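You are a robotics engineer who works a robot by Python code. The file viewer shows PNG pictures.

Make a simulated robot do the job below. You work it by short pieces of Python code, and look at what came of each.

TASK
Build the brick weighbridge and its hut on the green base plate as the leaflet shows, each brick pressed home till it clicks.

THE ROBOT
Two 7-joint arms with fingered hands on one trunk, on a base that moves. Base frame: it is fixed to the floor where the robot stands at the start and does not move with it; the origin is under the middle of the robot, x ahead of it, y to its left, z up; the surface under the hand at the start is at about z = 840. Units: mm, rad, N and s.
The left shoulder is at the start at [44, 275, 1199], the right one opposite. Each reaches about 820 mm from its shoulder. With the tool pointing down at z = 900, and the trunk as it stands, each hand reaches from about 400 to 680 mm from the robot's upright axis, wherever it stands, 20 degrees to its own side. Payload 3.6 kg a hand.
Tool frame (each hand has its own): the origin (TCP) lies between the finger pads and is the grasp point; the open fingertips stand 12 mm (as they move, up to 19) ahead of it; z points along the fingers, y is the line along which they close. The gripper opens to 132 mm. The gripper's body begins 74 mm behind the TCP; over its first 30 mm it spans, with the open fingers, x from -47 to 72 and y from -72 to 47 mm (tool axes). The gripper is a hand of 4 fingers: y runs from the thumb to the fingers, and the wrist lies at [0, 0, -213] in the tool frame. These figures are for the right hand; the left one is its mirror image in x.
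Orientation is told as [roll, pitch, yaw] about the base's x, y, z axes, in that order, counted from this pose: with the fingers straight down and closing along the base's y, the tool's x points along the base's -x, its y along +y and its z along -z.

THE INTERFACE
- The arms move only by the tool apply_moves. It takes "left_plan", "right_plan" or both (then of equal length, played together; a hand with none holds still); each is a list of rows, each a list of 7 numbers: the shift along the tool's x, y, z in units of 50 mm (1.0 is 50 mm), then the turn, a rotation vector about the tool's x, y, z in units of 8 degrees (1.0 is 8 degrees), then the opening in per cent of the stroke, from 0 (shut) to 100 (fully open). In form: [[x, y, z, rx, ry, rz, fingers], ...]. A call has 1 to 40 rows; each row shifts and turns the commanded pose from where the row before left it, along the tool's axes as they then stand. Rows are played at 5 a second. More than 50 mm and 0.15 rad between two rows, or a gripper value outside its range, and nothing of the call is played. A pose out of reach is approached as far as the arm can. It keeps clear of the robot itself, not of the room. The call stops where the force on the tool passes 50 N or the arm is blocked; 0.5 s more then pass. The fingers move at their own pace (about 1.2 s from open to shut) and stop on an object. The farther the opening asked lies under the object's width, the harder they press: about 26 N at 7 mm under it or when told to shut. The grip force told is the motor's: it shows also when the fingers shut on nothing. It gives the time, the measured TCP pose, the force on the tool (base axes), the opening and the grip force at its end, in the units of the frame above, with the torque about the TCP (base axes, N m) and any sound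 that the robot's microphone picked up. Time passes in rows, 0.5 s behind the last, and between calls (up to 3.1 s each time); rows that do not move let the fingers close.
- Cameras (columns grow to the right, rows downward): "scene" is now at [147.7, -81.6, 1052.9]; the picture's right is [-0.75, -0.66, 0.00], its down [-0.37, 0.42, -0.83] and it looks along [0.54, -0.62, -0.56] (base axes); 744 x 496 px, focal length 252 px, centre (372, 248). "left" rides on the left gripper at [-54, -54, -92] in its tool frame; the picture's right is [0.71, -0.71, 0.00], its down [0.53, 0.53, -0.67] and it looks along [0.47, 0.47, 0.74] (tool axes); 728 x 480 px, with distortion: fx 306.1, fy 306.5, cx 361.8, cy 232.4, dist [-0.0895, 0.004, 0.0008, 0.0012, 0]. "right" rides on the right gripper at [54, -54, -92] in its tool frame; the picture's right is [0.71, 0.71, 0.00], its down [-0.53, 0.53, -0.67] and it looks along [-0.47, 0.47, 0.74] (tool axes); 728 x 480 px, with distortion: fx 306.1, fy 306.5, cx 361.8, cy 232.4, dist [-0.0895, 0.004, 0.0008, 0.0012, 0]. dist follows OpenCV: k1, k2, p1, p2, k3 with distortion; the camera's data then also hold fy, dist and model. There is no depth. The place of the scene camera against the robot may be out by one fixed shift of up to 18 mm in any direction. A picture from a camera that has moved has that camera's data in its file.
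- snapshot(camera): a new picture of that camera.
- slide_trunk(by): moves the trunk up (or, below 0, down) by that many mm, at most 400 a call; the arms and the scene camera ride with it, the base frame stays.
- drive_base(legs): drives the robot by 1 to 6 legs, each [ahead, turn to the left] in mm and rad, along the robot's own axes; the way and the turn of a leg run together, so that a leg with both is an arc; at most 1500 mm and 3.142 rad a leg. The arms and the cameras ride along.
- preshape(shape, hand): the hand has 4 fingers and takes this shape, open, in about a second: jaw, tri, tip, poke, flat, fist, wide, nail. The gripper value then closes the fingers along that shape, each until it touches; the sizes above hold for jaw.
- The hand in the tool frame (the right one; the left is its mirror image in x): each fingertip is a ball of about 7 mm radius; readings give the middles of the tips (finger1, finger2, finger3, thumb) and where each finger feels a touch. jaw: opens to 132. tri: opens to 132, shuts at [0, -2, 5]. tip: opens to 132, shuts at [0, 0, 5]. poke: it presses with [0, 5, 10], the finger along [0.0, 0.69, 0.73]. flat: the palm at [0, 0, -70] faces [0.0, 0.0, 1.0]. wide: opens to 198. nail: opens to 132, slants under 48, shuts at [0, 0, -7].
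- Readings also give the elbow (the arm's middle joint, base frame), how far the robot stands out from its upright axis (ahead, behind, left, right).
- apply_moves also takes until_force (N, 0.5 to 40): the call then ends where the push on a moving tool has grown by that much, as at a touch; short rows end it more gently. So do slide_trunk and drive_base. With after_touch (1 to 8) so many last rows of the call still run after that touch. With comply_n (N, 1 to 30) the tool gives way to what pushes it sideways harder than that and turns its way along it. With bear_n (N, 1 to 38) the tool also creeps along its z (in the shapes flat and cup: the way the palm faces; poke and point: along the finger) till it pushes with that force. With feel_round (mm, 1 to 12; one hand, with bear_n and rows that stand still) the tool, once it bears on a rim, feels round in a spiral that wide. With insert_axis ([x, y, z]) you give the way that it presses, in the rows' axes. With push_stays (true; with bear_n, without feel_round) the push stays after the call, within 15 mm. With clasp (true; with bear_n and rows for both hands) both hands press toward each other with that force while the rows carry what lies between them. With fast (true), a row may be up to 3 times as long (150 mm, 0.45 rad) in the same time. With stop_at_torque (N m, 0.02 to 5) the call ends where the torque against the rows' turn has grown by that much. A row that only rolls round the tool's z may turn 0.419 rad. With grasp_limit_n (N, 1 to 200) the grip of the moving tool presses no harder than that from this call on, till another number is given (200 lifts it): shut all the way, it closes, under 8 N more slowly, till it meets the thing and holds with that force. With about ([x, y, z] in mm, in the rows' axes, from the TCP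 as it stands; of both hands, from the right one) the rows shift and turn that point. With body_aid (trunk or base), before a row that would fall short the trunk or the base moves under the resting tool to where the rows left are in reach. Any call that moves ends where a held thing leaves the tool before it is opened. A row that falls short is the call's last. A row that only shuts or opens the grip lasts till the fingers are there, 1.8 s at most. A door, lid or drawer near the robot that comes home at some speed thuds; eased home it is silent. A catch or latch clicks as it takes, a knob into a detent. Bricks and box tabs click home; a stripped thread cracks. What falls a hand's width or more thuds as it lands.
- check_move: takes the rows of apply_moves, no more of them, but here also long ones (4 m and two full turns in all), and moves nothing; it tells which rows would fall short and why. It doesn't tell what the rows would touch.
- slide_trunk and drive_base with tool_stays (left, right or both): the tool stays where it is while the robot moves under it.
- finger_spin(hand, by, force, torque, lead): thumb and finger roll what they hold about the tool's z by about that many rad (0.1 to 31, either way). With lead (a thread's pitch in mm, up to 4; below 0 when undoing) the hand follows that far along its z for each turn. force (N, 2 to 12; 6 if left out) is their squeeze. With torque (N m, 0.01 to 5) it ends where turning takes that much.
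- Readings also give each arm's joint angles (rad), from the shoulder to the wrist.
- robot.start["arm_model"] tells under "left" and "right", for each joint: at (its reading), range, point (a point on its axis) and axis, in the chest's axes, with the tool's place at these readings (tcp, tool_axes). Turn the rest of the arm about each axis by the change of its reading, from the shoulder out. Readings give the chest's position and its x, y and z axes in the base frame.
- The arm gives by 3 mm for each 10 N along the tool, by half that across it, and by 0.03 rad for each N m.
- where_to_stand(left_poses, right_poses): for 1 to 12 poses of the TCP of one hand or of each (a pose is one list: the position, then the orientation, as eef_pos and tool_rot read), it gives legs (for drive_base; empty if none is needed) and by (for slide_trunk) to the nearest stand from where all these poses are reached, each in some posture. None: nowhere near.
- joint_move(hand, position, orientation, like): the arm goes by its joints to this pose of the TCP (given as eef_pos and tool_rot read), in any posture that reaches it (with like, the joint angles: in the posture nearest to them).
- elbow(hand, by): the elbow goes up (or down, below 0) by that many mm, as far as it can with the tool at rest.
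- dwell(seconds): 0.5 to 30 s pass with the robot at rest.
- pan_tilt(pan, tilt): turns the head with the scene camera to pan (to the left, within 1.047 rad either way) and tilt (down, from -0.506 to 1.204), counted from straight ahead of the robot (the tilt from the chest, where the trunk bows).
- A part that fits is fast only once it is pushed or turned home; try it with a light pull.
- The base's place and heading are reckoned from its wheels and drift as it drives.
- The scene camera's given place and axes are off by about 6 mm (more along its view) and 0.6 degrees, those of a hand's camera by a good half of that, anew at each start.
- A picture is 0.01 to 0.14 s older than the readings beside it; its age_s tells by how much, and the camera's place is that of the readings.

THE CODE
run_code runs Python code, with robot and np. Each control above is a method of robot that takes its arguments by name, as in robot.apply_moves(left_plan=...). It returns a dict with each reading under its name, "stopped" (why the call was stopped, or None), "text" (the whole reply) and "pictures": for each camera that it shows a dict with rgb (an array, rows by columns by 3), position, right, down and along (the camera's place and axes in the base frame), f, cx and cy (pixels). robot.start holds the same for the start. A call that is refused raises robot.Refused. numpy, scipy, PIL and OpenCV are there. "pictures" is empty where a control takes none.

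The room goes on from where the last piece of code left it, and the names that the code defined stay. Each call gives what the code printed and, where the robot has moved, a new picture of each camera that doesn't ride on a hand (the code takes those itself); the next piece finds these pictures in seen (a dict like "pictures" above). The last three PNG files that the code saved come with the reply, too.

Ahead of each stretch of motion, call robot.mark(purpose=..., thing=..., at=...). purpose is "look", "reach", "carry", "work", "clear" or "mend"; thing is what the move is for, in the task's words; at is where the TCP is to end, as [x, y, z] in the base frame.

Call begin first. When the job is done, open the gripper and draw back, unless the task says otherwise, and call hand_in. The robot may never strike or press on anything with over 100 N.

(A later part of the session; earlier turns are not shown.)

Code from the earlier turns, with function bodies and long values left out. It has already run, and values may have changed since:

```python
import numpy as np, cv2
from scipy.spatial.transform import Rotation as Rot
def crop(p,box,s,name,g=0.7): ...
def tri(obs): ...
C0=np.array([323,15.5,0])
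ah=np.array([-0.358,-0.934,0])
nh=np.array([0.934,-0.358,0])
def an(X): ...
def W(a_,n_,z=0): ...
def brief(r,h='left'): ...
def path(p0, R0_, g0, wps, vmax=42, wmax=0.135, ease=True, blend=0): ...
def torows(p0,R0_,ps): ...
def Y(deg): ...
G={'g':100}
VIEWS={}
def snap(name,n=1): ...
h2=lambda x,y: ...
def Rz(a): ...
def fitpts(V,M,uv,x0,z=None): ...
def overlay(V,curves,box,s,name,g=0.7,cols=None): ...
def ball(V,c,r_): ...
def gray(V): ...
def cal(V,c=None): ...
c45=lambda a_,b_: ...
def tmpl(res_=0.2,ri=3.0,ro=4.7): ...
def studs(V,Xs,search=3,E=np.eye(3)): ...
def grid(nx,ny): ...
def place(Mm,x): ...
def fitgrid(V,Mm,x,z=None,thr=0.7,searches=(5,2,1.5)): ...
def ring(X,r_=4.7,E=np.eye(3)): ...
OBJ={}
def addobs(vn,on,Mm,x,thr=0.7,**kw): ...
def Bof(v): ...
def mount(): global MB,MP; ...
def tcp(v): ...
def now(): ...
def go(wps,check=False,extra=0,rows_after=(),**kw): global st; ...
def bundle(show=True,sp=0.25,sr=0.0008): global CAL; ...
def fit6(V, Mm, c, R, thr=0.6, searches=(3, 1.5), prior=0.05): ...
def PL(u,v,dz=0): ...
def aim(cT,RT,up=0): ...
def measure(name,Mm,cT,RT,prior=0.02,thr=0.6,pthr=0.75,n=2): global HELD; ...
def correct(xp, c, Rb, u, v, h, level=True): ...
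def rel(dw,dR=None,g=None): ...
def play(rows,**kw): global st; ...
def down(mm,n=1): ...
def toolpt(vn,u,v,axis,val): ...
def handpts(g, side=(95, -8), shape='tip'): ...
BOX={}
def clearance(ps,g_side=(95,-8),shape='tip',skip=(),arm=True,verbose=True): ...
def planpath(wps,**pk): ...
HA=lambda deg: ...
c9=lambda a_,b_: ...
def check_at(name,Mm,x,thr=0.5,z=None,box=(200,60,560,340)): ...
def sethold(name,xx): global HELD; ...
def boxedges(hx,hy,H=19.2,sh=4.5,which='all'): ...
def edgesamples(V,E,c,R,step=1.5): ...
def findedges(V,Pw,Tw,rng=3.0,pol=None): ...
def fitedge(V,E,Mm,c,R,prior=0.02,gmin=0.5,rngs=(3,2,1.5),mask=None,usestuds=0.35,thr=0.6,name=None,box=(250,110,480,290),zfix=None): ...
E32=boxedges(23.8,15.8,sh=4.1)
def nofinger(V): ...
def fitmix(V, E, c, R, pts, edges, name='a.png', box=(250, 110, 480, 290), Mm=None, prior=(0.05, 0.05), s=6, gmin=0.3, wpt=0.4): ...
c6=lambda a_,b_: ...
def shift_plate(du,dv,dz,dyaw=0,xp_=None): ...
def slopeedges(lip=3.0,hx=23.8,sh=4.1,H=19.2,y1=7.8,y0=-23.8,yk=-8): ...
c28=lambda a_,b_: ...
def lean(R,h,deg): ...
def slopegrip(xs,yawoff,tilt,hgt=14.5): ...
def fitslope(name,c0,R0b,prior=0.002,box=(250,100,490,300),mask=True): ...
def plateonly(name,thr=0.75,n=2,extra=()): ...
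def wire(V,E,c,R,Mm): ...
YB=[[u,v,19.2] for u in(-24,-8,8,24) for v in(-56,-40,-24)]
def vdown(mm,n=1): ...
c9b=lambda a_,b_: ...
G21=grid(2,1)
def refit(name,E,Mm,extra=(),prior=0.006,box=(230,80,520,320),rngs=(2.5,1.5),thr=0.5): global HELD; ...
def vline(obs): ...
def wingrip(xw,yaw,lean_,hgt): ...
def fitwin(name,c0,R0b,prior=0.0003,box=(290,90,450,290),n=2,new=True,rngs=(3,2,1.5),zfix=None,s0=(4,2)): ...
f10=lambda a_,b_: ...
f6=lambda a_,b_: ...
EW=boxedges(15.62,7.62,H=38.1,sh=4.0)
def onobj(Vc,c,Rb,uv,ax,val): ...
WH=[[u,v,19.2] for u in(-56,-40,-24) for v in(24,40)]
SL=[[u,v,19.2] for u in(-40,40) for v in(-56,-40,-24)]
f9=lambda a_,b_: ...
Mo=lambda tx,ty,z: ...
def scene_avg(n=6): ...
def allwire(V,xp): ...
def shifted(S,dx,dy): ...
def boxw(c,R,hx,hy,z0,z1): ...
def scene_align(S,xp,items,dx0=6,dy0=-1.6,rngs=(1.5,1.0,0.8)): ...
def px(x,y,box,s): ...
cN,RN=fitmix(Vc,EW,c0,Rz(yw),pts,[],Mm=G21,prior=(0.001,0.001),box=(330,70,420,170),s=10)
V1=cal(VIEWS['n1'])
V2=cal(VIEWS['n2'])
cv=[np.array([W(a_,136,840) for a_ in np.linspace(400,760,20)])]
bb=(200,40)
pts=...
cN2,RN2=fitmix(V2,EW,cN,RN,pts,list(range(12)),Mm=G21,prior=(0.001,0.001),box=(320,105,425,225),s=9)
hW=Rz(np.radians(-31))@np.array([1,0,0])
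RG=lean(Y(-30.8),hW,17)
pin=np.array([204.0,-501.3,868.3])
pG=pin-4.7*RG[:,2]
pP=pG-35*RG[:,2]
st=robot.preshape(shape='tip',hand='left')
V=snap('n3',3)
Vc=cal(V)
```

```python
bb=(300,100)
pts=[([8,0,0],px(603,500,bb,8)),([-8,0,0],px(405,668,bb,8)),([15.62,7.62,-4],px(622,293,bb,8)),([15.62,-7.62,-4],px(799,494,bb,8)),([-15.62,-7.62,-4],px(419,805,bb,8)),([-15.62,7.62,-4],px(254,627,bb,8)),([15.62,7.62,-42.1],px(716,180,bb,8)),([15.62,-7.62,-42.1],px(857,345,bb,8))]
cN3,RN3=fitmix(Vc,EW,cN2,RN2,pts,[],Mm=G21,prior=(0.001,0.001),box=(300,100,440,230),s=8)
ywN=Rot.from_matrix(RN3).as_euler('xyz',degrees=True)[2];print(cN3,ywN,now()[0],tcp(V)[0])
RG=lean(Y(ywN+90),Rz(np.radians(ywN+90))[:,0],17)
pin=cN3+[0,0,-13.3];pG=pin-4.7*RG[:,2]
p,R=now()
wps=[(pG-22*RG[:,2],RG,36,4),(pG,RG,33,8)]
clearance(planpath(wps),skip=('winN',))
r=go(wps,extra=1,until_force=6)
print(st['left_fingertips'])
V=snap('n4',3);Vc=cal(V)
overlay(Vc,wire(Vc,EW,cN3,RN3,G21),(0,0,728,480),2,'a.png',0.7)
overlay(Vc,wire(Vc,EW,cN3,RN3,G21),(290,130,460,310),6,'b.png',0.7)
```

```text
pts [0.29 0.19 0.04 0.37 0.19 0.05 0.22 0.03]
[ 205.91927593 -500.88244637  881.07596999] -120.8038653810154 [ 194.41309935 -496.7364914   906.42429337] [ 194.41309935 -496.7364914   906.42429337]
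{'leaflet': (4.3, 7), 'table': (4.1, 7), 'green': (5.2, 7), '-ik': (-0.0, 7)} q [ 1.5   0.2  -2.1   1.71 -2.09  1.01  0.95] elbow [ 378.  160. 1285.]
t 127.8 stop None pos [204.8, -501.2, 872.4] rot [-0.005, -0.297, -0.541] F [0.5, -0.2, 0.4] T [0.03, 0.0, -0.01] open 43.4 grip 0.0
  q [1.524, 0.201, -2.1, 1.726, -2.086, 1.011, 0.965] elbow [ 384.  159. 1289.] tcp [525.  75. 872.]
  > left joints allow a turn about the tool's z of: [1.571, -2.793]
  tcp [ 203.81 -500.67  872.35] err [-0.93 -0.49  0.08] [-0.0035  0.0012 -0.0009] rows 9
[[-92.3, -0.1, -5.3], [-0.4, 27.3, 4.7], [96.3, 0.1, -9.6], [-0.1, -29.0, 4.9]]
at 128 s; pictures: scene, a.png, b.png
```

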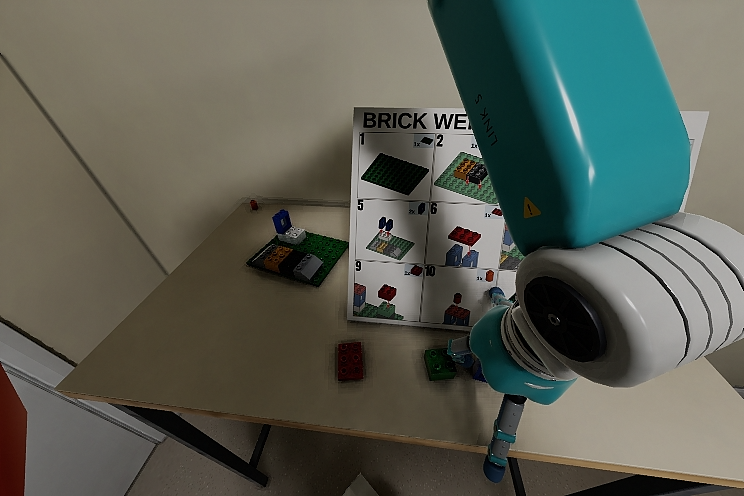

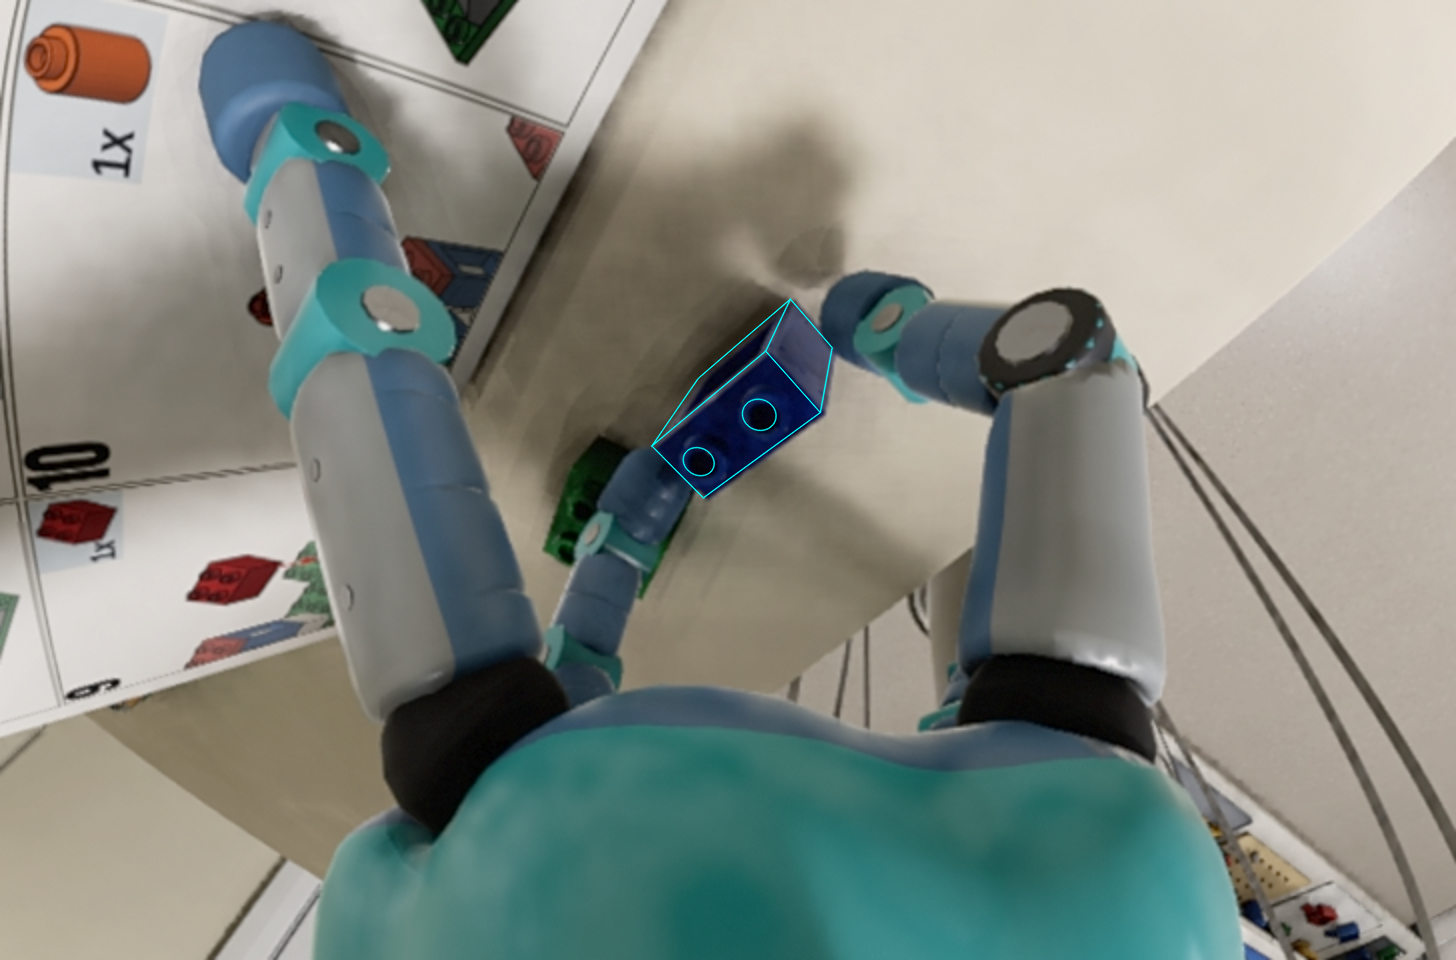

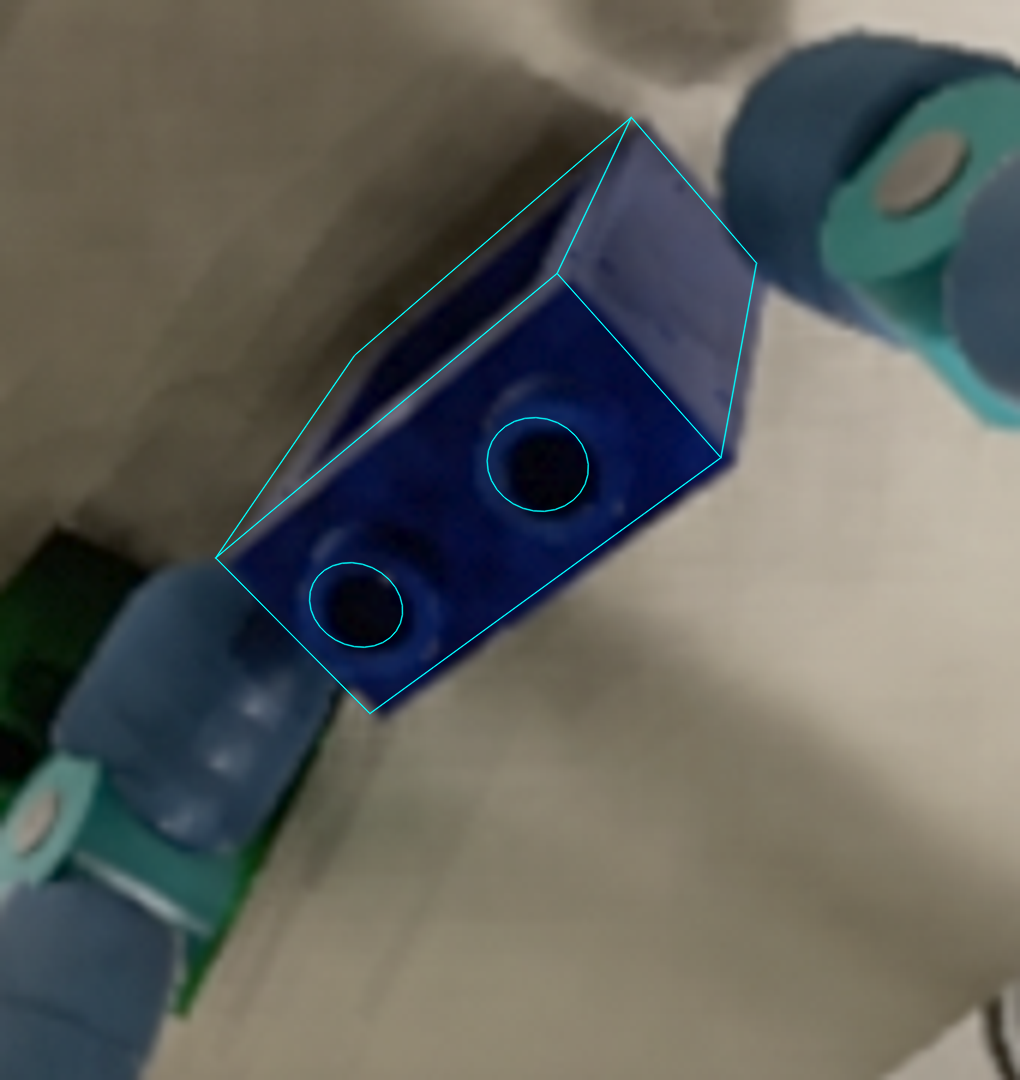

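```python
bb=(290,130)
pts=[([8,0,0],px(551,468,bb,6)),([-8,0,0],px(366,610,bb,6)),([15.62,7.62,-4],px(571,277,bb,6)),([15.62,-7.62,-4],px(737,462,bb,6)),([-15.62,-7.62,-4],px(382,719,bb,6)),([-15.62,7.62,-4],px(228,562,bb,6)),([15.62,7.62,-42.1],px(640,119,bb,6)),([15.62,-7.62,-42.1],px(768,268,bb,6))]
cN4,RN4=fitmix(Vc,EW,cN3,RN3,pts,[],Mm=G21,prior=(0.001,0.001),box=(290,130,460,310),s=6)
p,R=tcp(V);print(cN4,'pinch in window axes',(RN4.T@(p+4.7*R[:,2]-cN4)).round(2),(RN4.T@R[:,1]).round(3))
def ball(X,r,Vc):
    d=X-np.array(Vc['position']);d/=np.linalg.norm(d);a_=np.cross(d,[0,0,1]);a_/=np.linalg.norm(a_);b_=np.cross(d,a_)
    return [X+r*(np.cos(t)*a_+np.sin(t)*b_) for t in np.linspace(0,2*np.pi,30)]
T_=np.array(st['left_fingertips'])@R.T+p
overlay(Vc,[ball(T_[1],7,Vc),ball(T_[3],7,Vc),np.linspace(T_[1],T_[3],5)]+wire(Vc,EW,cN4,RN4,G21),(280,120,480,310),6,'a.png',0.7)
```

```text
pts [0.24 0.36 0.02 0.29 0.13 0.2  0.36 0.43]
[ 204.99606161 -501.087274    881.4835559 ] pinch in window axes [  0.26   0.14 -13.63] [-1.     0.002 -0.004]
at 128 s; pictures: a.png
```

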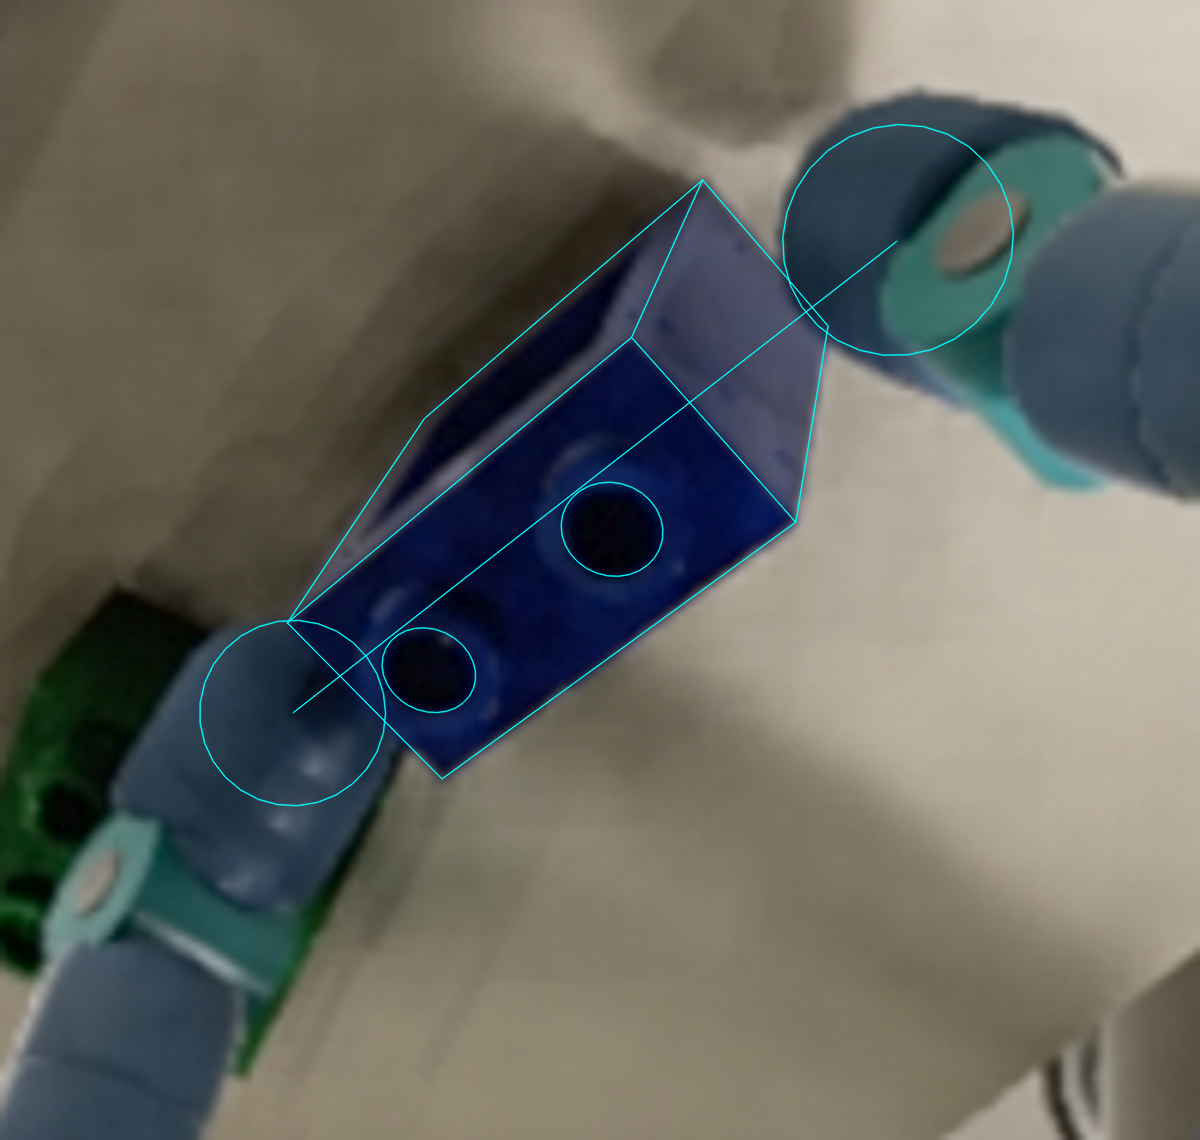

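```python
p,R=now();HELD=[R.T@(cN4-p),R.T@RN4]
robot.mark(purpose='reach',thing='second blue window',at=[float(x) for x in p])
play([[0,0,0,0,0,0,0]],grasp_limit_n=22)
print(st['left_fingertips'])
p,R=now()
robot.mark(purpose='carry',thing='second blue window',at=[float(x) for x in PL(-24,32,50)])
go([(p+[0,0,38]-4*ah,R,0,14)])
print(st['left_fingertips'])
V=snap('n5',3);Vc=cal(V);p,R=tcp(V)
c=p+R@HELD[0];Rb=R@HELD[1]
overlay(Vc,wire(Vc,EW,c,Rb,G21),(290,130,460,310),6,'a.png',0.7)
```

```text
t 129.3 stop None pos [204.9, -501.1, 872.5] rot [-0.004, -0.297, -0.54] F [0.1, -0.2, -0.1] T [-0.02, -0.03, 0.0] open 28.8 grip 21.6
  q [1.524, 0.201, -2.1, 1.726, -2.086, 1.012, 0.965] elbow [ 376.  161. 1286.] tcp [525.  75. 872.]
  > left_mean force: [0.14, 0.28, 0.06]
  > left_touch: [-, [-1.0, 15.8, 3.6], -, [0.3, -16.5, 3.6]]
  > left joints allow a turn about the tool's z of: [1.571, -2.793]
[[-85.5, -0.3, -1.3], [-0.2, 18.9, 3.5], [87.5, 0.0, -2.1], [-0.2, -19.7, 3.9]]
t 130.6 stop None pos [204.8, -496.0, 909.5] rot [-0.004, -0.297, -0.54] F [-0.1, 0.3, -0.1] T [0.03, 0.03, 0.05] open 28.8 grip 21.8
  q [1.599, 0.26, -2.056, 1.84, -2.046, 1.049, 0.974] elbow [ 377.  168. 1317.] tcp [520.  73. 910.]
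  > left_touch: [-, [-0.7, 15.3, 3.8], -, [0.9, -17.6, 3.8]]
  > left joints allow a turn about the tool's z of: [1.745, -2.967]
  tcp [ 205.34 -497.35  910.71] err [ 0.01 -0.4   0.28] [ 0.0013  0.0002 -0.001 ] rows 4
[[-76.4, -0.4, 2.9], [-0.2, 18.9, 3.5], [84.7, -0.1, 0.0], [-0.2, -19.7, 3.9]]
at 131 s; pictures: scene, a.png
```

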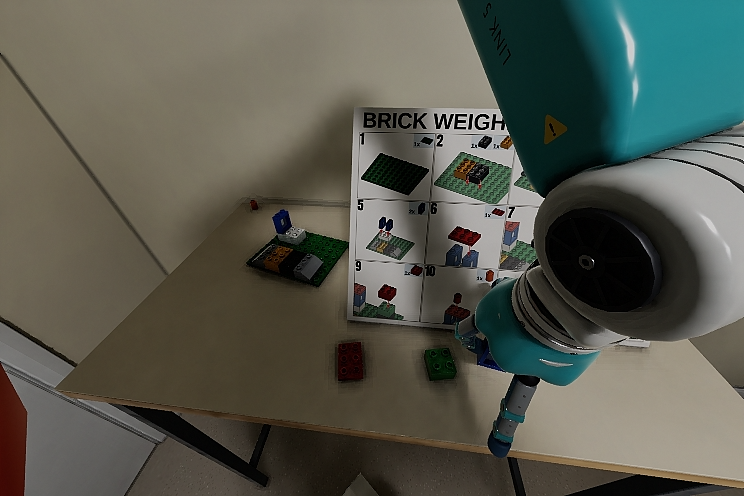

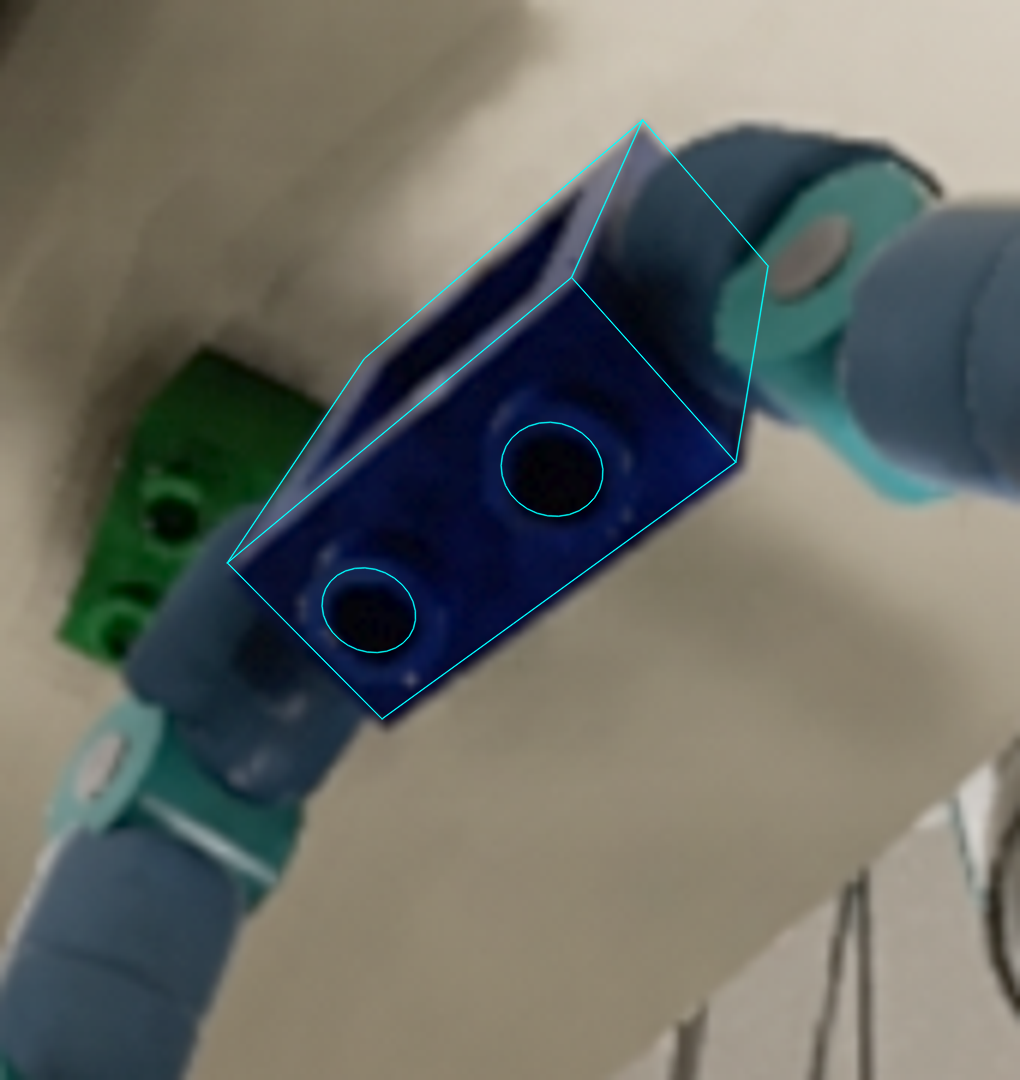

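```python
BOX.pop('winN',None)
c5,R5=fitedge(Vc,EW,G21,c,Rb,prior=0.02,thr=0.4,gmin=0.3,rngs=(2,1.5),mask=lambda q,Id:np.isin(Id,[0,1,2,3,6]),name='a.png',box=(290,130,460,310))
print((R.T@(c5-p)).round(2),HELD[0].round(2),Rot.from_matrix(R5).as_euler('xyz',degrees=True).round(2))
HELD=[R.T@(c5-p),R.T@R5]
RT=Rz(OBJ['plate'][3]-np.pi/2);cT=PL(-24,32,57.4)
pT,RTt=aim(cT,RT,9);print(pT,an(pT),Rot.from_matrix(RTt@Y(0).T).as_euler('xyz',degrees=True))
for n2,z2,l2 in [(85,920,0),(80,915,6),(75,910,0)]:
    wps=[(W(430,68,915),lean(Y(-45),nh,8),0),(W(305,n2-12,z2),lean(Y(-75),-nh,l2),0),(W(215,170,940),Y(-105),0),(W(196,285,948),lean(Y(-120),ah,12),0),(pT+[0,0,18],RTt,0,25),(pT,RTt,0,12)]
    ps=planpath(wps);clearance(ps,g_side=(85,0));go(wps,check=True)
```

```text
edges {0: (19, -0.06), 1: (10, 0.25), 2: (21, -0.01), 3: (6, -0.02), 6: (19, 0.01)}
[-3.27  0.35 -8.6 ] [-3.86  0.21 -8.37] [  -0.15    1.86 -120.72]
[ 550.17782398 -276.76072438  907.63936967] [192. 317. 908.] [  -2.10776044  -17.13997412 -124.75285652]
{'leaflet': (17.6, 9), 'table': (34.6, 16), 'white': (25.6, 16), 'green': (36.7, 0), 'plate': (33.2, 16), 'win1': (14.3, 16), '-ik': (-0.2, 10)} q [ 1.23  1.42 -2.11  1.59 -0.83  0.53 -2.97] elbow [  20.  209. 1343.]
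17 rows: every row is in reach
left fingertips at the last pose, as now bent (base frame): [[507.0, -336.0, 927.0], [564.0, -286.0, 903.0], [596.0, -208.0, 883.0], [533.0, -264.0, 905.0]]
{'leaflet': (17.4, 9), 'table': (34.6, 17), 'white': (25.6, 17), 'green': (36.9, 0), 'plate': (33.2, 17), 'win1': (14.3, 17), '-ik': (-0.2, 10)} q [ 1.23  1.42 -2.11  1.59 -0.83  0.53 -2.97] elbow [  20.  209. 1343.]
18 rows: every row is in reach
left fingertips at the last pose, as now bent (base frame): [[507.0, -336.0, 928.0], [564.0, -286.0, 903.0], [596.0, -208.0, 883.0], [533.0, -264.0, 905.0]]
{'leaflet': (17.9, 9), 'table': (34.6, 16), 'white': (25.6, 16), 'green': (36.7, 0), 'plate': (33.2, 16), 'win1': (14.3, 16), '-ik': (-0.1, 10)} q [ 1.23  1.42 -2.11  1.59 -0.83  0.53 -2.97] elbow [  20.  209. 1343.]
17 rows: every row is in reach
left fingertips at the last pose, as now bent (base frame): [[507.0, -336.0, 928.0], [563.0, -287.0, 903.0], [596.0, -208.0, 883.0], [532.0, -265.0, 905.0]]
at 131 s; pictures: scene, a.png
```

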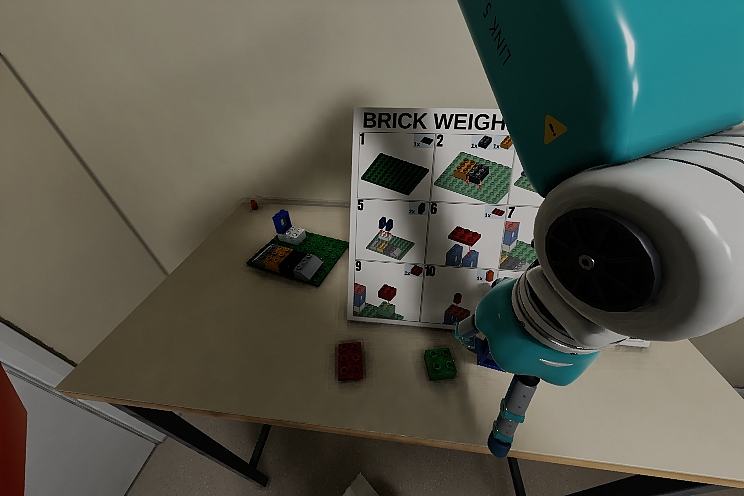

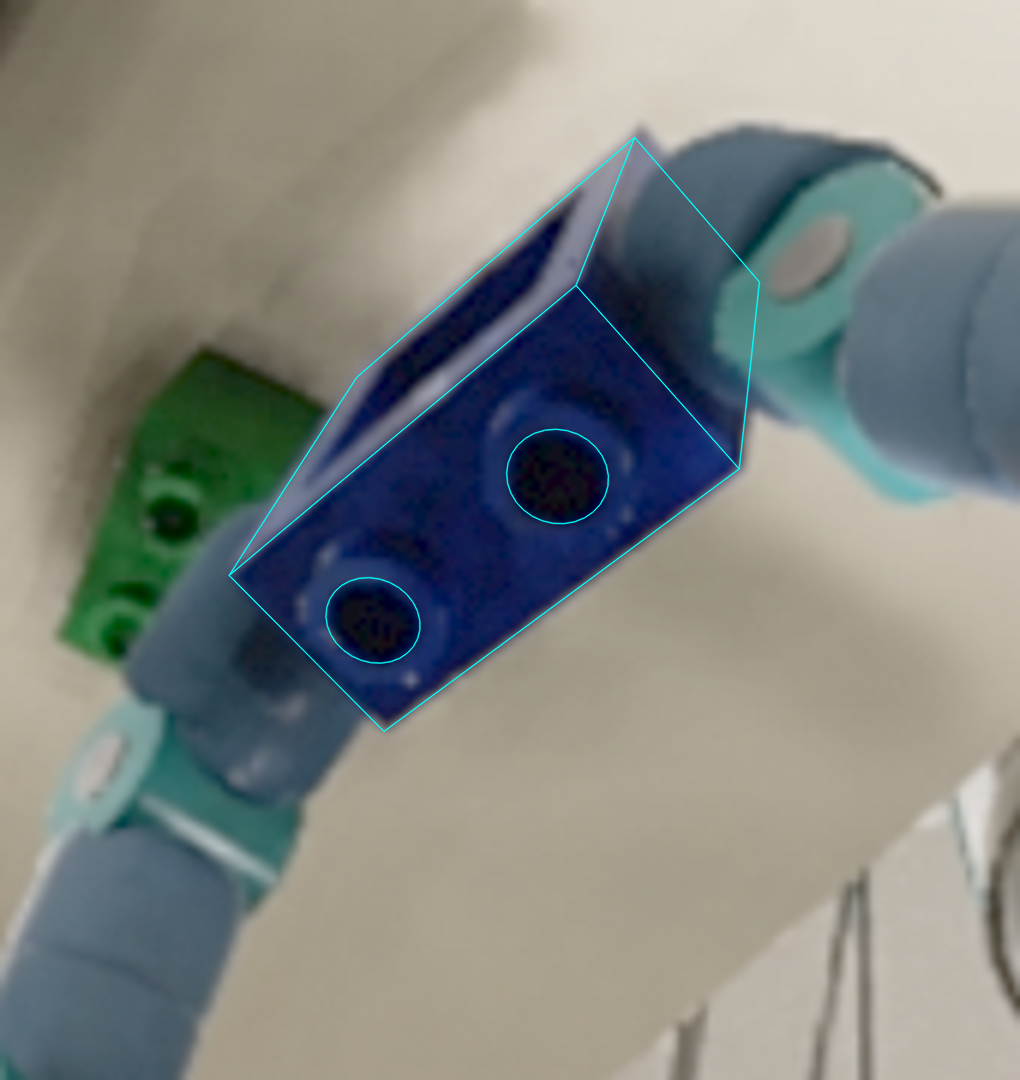

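```python
bb=(290,130)
pts=[([8,0,0],px(556,476,bb,6)),([-8,0,0],px(373,619,bb,6)),([15.62,7.62,-4],px(577,283,bb,6)),([15.62,-7.62,-4],px(743,467,bb,6)),([-15.62,-7.62,-4],px(387,729,bb,6)),([-15.62,7.62,-4],px(231,572,bb,6)),([15.62,7.62,-42.1],px(642,124,bb,6))]
c5,R5=fitmix(Vc,EW,c,Rb,pts,[0,1,2,6],Mm=G21,prior=(0.03,0.01),box=(290,130,460,310),s=6,name='b.png')
print((R.T@(c5-p)).round(2),Rot.from_matrix(R5).as_euler('xyz',degrees=True).round(2))
HELD=[R.T@(c5-p),R.T@R5]
pT,RTt=aim(cT,RT,9);print(pT,an(pT),Rot.from_matrix(RTt@Y(0).T).as_euler('xyz',degrees=True))
wps=[(W(430,66,915),lean(Y(-45),nh,8),0),(W(295,66,918),Y(-75),0),(W(203,165,940),Y(-105),0),(W(194,285,946),lean(Y(-120),ah,12),0),(pT+[0,0,18],RTt,0,25),(pT,RTt,0,12)]
ps=planpath(wps);clearance(ps,g_side=(85,0))
robot.mark(purpose='carry',thing='second blue window',at=[float(x) for x in pT])
r=go(wps,extra=1)
if r:
    Vc,xp,c,Rb,cv=plateonly('n6',extra=[YB[:6],WH,SL])
    overlay(Vc,cv+wire(Vc,EW,c,Rb,G21),(230,60,530,340),4,'a.png',0.6)
```

```text
pts [0.24 0.17 0.24 0.26 0.18 0.13 0.29]
[-3.51  0.03 -9.02] [   0.2     0.59 -120.4 ]
[ 550.69661459 -276.92729686  907.1547112 ] [192. 317. 907.] [  -0.77576321  -16.80521259 -125.46703347]
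{'leaflet': (25.2, 9), 'table': (34.6, 17), 'white': (25.3, 17), 'green': (36.9, 0), 'plate': (33.4, 17), 'win1': (14.1, 17), '-ik': (-0.1, 12)} q [ 1.25  1.42 -2.13  1.6  -0.85  0.49 -2.96] elbow [  21.  209. 1346.]
t 134.7 stop None pos [552.1, -276.9, 908.2] rot [-0.012, -0.292, -2.187] F [0.1, 0.1, -0.4] T [0.0, 0.02, -0.01] open 28.5 grip 21.7
  q [1.119, 1.459, -1.943, 1.616, -0.995, 0.545, -2.864] elbow [   6.  201. 1339.] tcp [191. 319. 908.]
  > left_touch: [-, [0.0, 15.4, 4.0], -, [0.6, -16.5, 3.8]]
  > left joints allow a turn about the tool's z of: [0.175, -6.283]
  tcp [ 550.93 -274.75  907.28] err [0.24 2.18 0.13] [ 0.0003 -0.0022  0.0032] rows 19
plate [ 509.85 -278.57  850.09] -125.33 35 0.21 held in plate axes [-26.1   31.45  66.84] [ -0.09   0.09 -89.69]
at 135 s; pictures: scene, b.png, a.png
```

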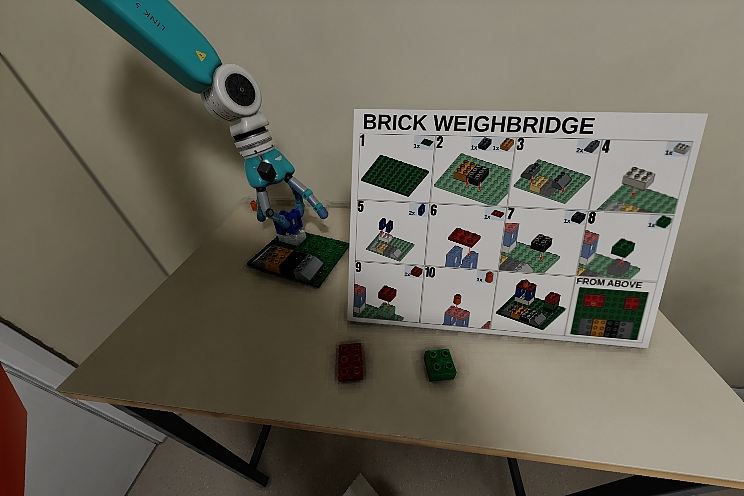

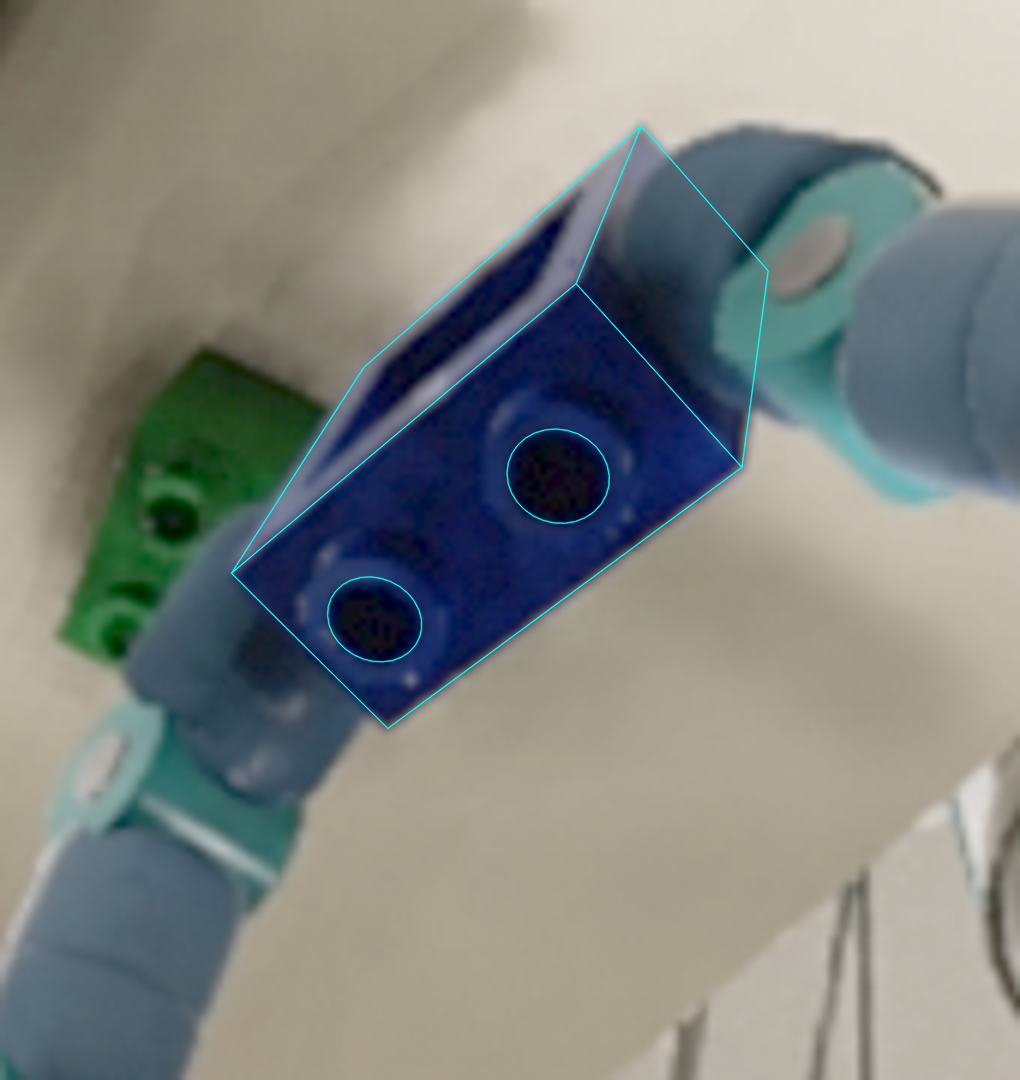

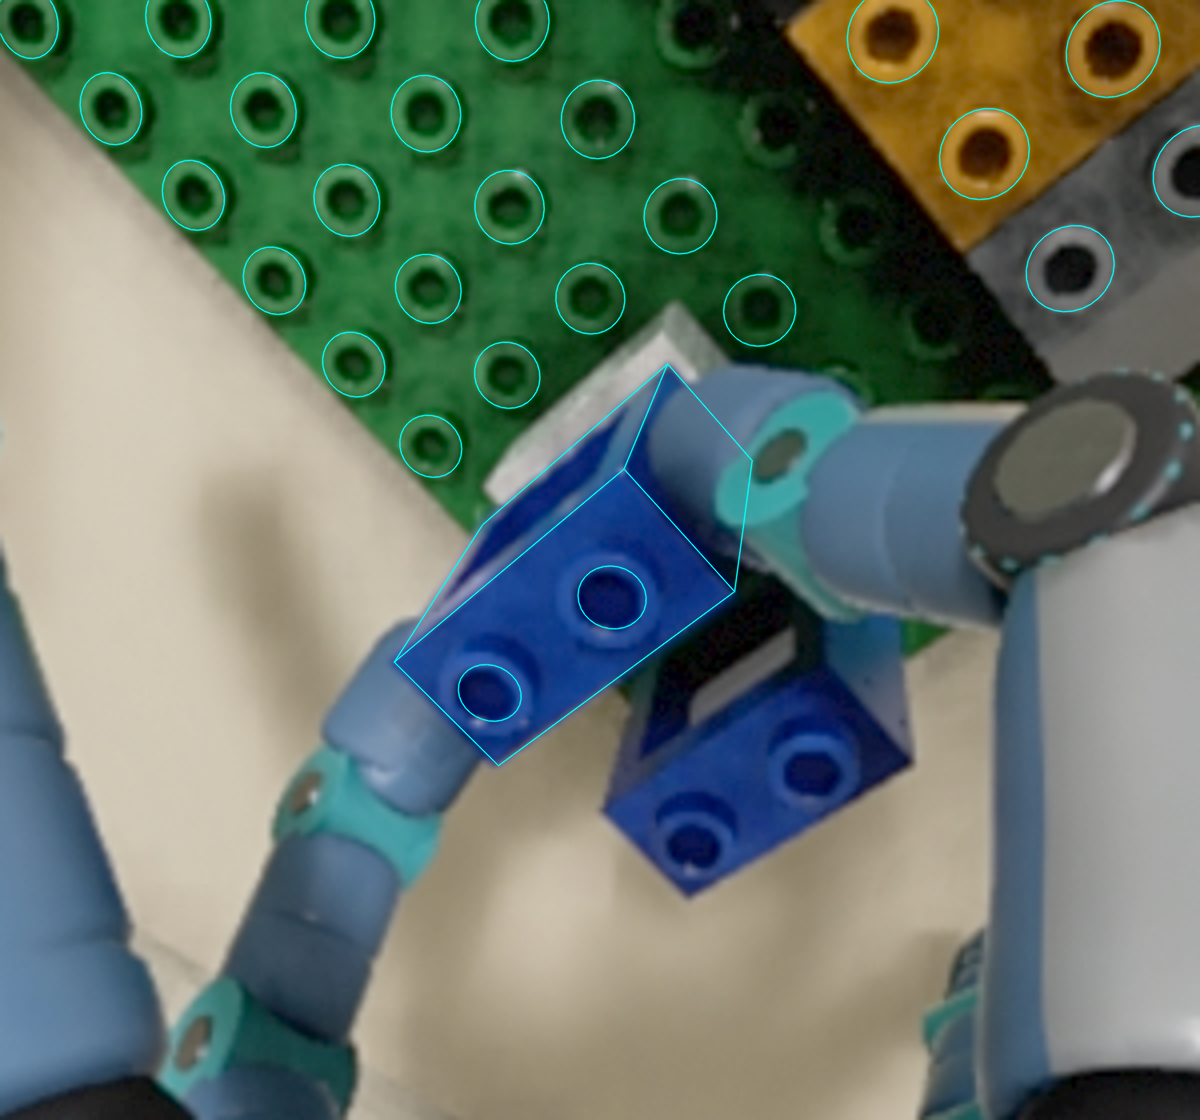

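```python
OBJ['plate']=xp.copy()
robot.mark(purpose='work',thing='second blue window',at=[float(x) for x in pT+[0,0,-9]])
play([shift_plate(2.1,0.55,-4.2,-0.3),[0,0,0,0,0,0,0]])
Vc,xp,c,Rb,cv=plateonly('n7',extra=[YB[:6],WH,SL]);Rp=Rz(xp[3])
overlay(Vc,cv+wire(Vc,EW,c,Rb,G21)+wire(Vc,EW,xp[:3]+Rp@[-56,32,57.4],Rp@Rz(-np.pi/2),G21)+wire(Vc,E32,xp[:3]+Rp@[-40,32,19.2],Rp,np.zeros((0,3))),(300,110,480,300),6,'a.png',0.6)
```

```text
t 135.1 stop None pos [549.6, -277.6, 902.5] rot [-0.014, -0.291, -2.195] F [-0.1, 0.2, -0.9] T [0.0, 0.01, 0.0] open 28.5 grip 21.9
  q [1.11, 1.447, -1.939, 1.607, -0.991, 0.543, -2.873] elbow [   8.  205. 1335.] tcp [193. 317. 902.]
  > left_touch: [-, [0.0, 15.0, 3.6], -, [-0.4, -17.2, 3.5]]
  > left joints allow a turn about the tool's z of: [0.175, -6.283]
plate [ 509.55 -278.93  850.32] -125.25 35 0.19 held in plate axes [-24.51  31.36  63.29] [ -0.13   0.06 -90.2 ]
at 135 s; pictures: scene, a.png
```

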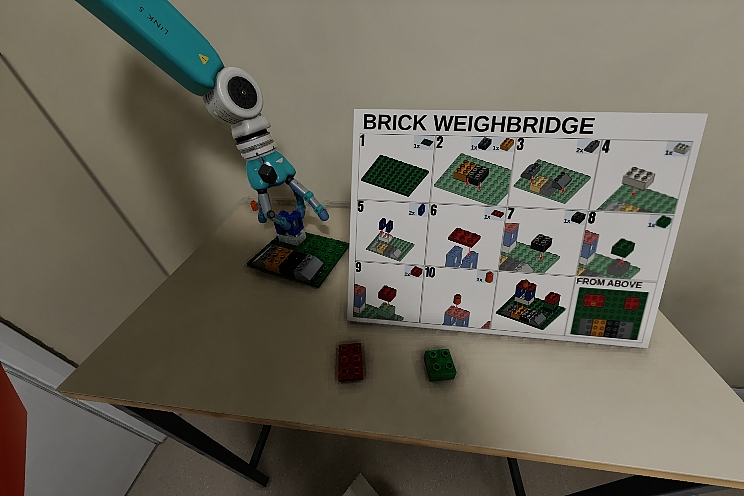

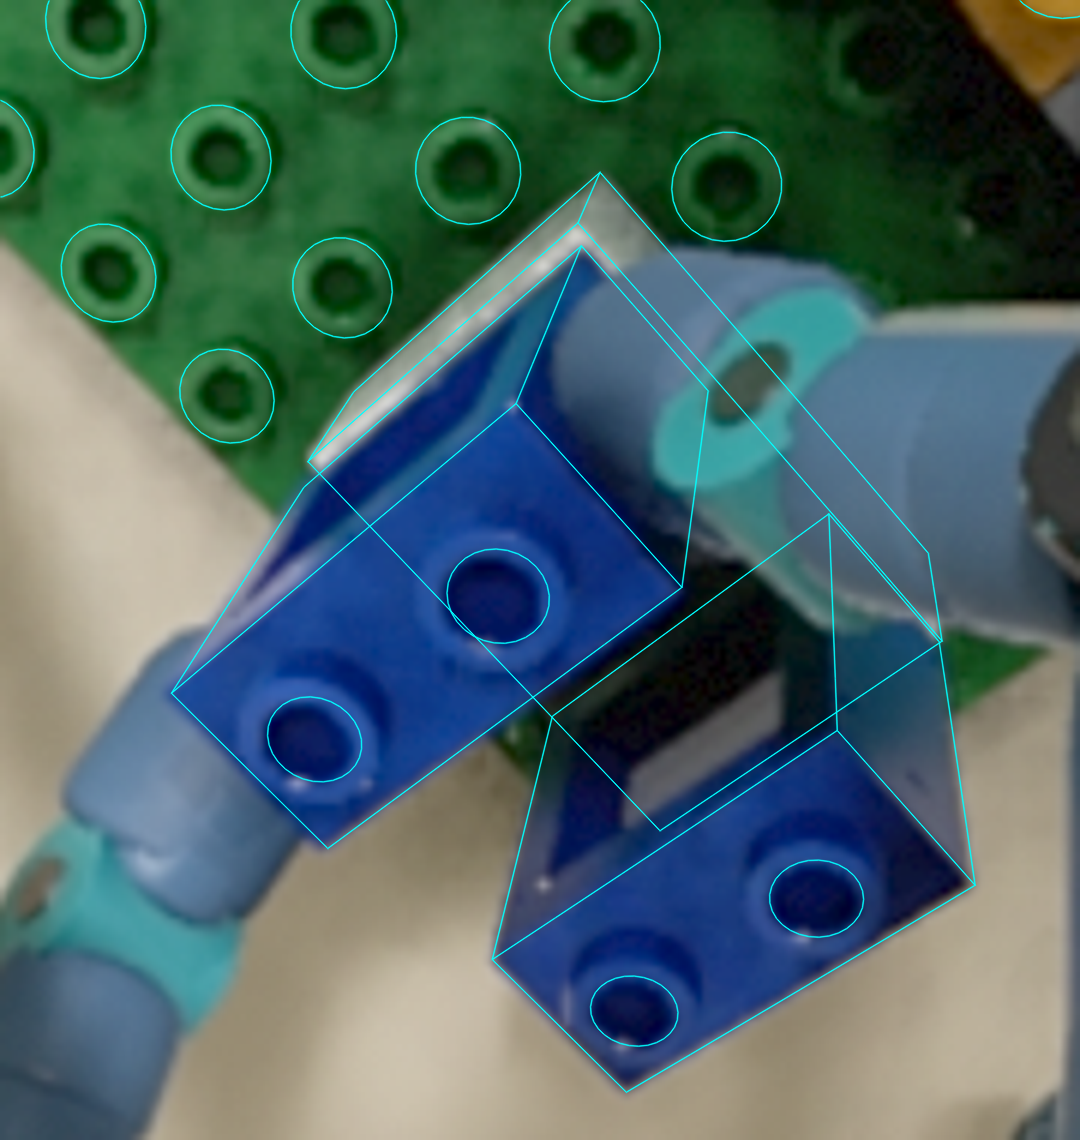

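```python
r=play([shift_plate(0.7,0.6,-0.8,0.1)]+vdown(1.3,11),until_force=14)
Vc,xp,c,Rb,cv=plateonly('n8',extra=[YB[:6],WH,SL]);Rp=Rz(xp[3])
overlay(Vc,cv+wire(Vc,EW,xp[:3]+Rp@[-24,32,57.4],Rp@Rz(-np.pi/2),G21)+wire(Vc,EW,xp[:3]+Rp@[-56,32,57.4],Rp@Rz(-np.pi/2),G21),(300,110,480,300),6,'a.png',0.6)
print(st['left_fingertips'])
```

```text
t 137.7 stop stopped in row 10 (left hand): the force on the tool changed by as much as was asked; the commanded pose now lies on the row's line, as far along as the tool got pos [549.9, -279.4, 899.8] rot [-0.01, -0.29, -2.197] F [-0.6, -0.6, 3.9] T [-0.01, -0.07, 0.01] open 29.8 grip 22.2
  q [1.1, 1.436, -1.932, 1.597, -0.995, 0.538, -2.873] elbow [  10.  202. 1331.] tcp [194. 317. 900.]
  > left_touch: [-, [0.3, 15.0, 4.0], -, [-0.7, -16.8, 4.1]]
  > left joints allow a turn about the tool's z of: [0.175, -6.283]
  > stopped in row 10 (left hand): the force on the tool changed by as much as was asked; the commanded pose now lies on the row's line, as far along as the tool got
plate [ 509.72 -278.32  850.38] -125.25 35 0.18 held in plate axes [-22.18  31.87  59.74] [ -0.09   0.19 -90.21]
[[-76.6, 0.7, 3.8], [-0.2, 18.9, 3.5], [84.7, -0.1, 0.0], [-0.2, -19.7, 3.9]]
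at 138 s; pictures: scene, a.png
```

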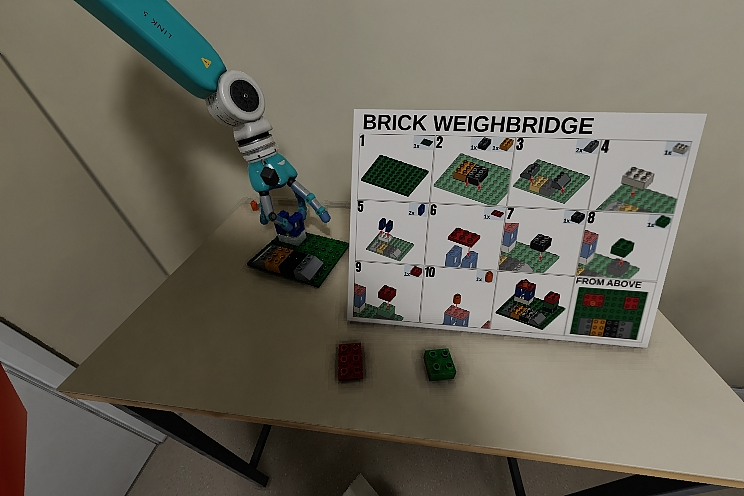

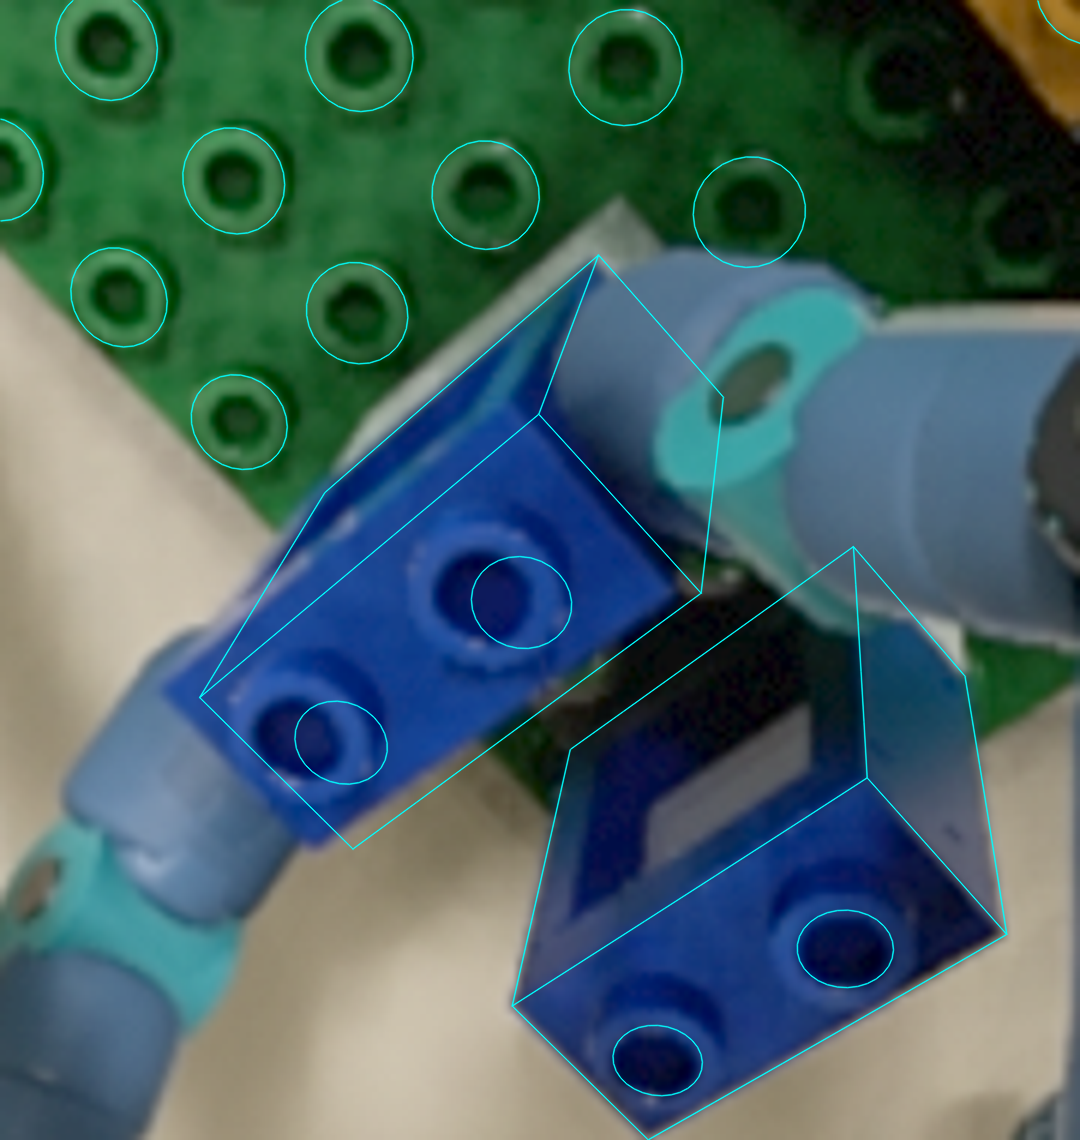

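```python
crop(Vc,(315,135,425,260),10,'b.png',0.6)
bb=(300,110)
pts=[([8,0,0],px(483,596,bb,6)),([-8,0,0],px(299,737,bb,6)),([15.62,7.62,-4],px(503,402,bb,6)),([15.62,-7.62,-4],px(675,592,bb,6)),([-15.62,-7.62,-4],px(314,851,bb,6)),([-15.62,7.62,-4],px(162,690,bb,6)),([15.62,7.62,-42.1],px(594,257,bb,6))]
c8,R8=fitmix(Vc,EW,c,Rb,pts,[0,1,3,6],Mm=G21,prior=(0.2,0.05),box=(315,135,425,260),s=10)
print((Rp.T@(c8-xp[:3])).round(2),Rot.from_matrix(Rp.T@R8).as_euler('xyz',degrees=True).round(2),'foot',(Rp.T@(c8+R8@[0,0,-42.1]-xp[:3])).round(2))
p,R=tcp(VIEWS['n8']);print('pinch',(R8.T@(p+3.7*R[:,2]-c8)).round(2))
```

```text
pts [0.14 0.32 0.52 0.51 0.18 0.28 0.13]
[-21.32  31.98  60.93] [ -2.87  -0.55 -90.44] foot [-23.43  31.59  18.88]
pinch [  0.14   0.15 -14.39]
at 138 s; pictures: b.png, a.png
```

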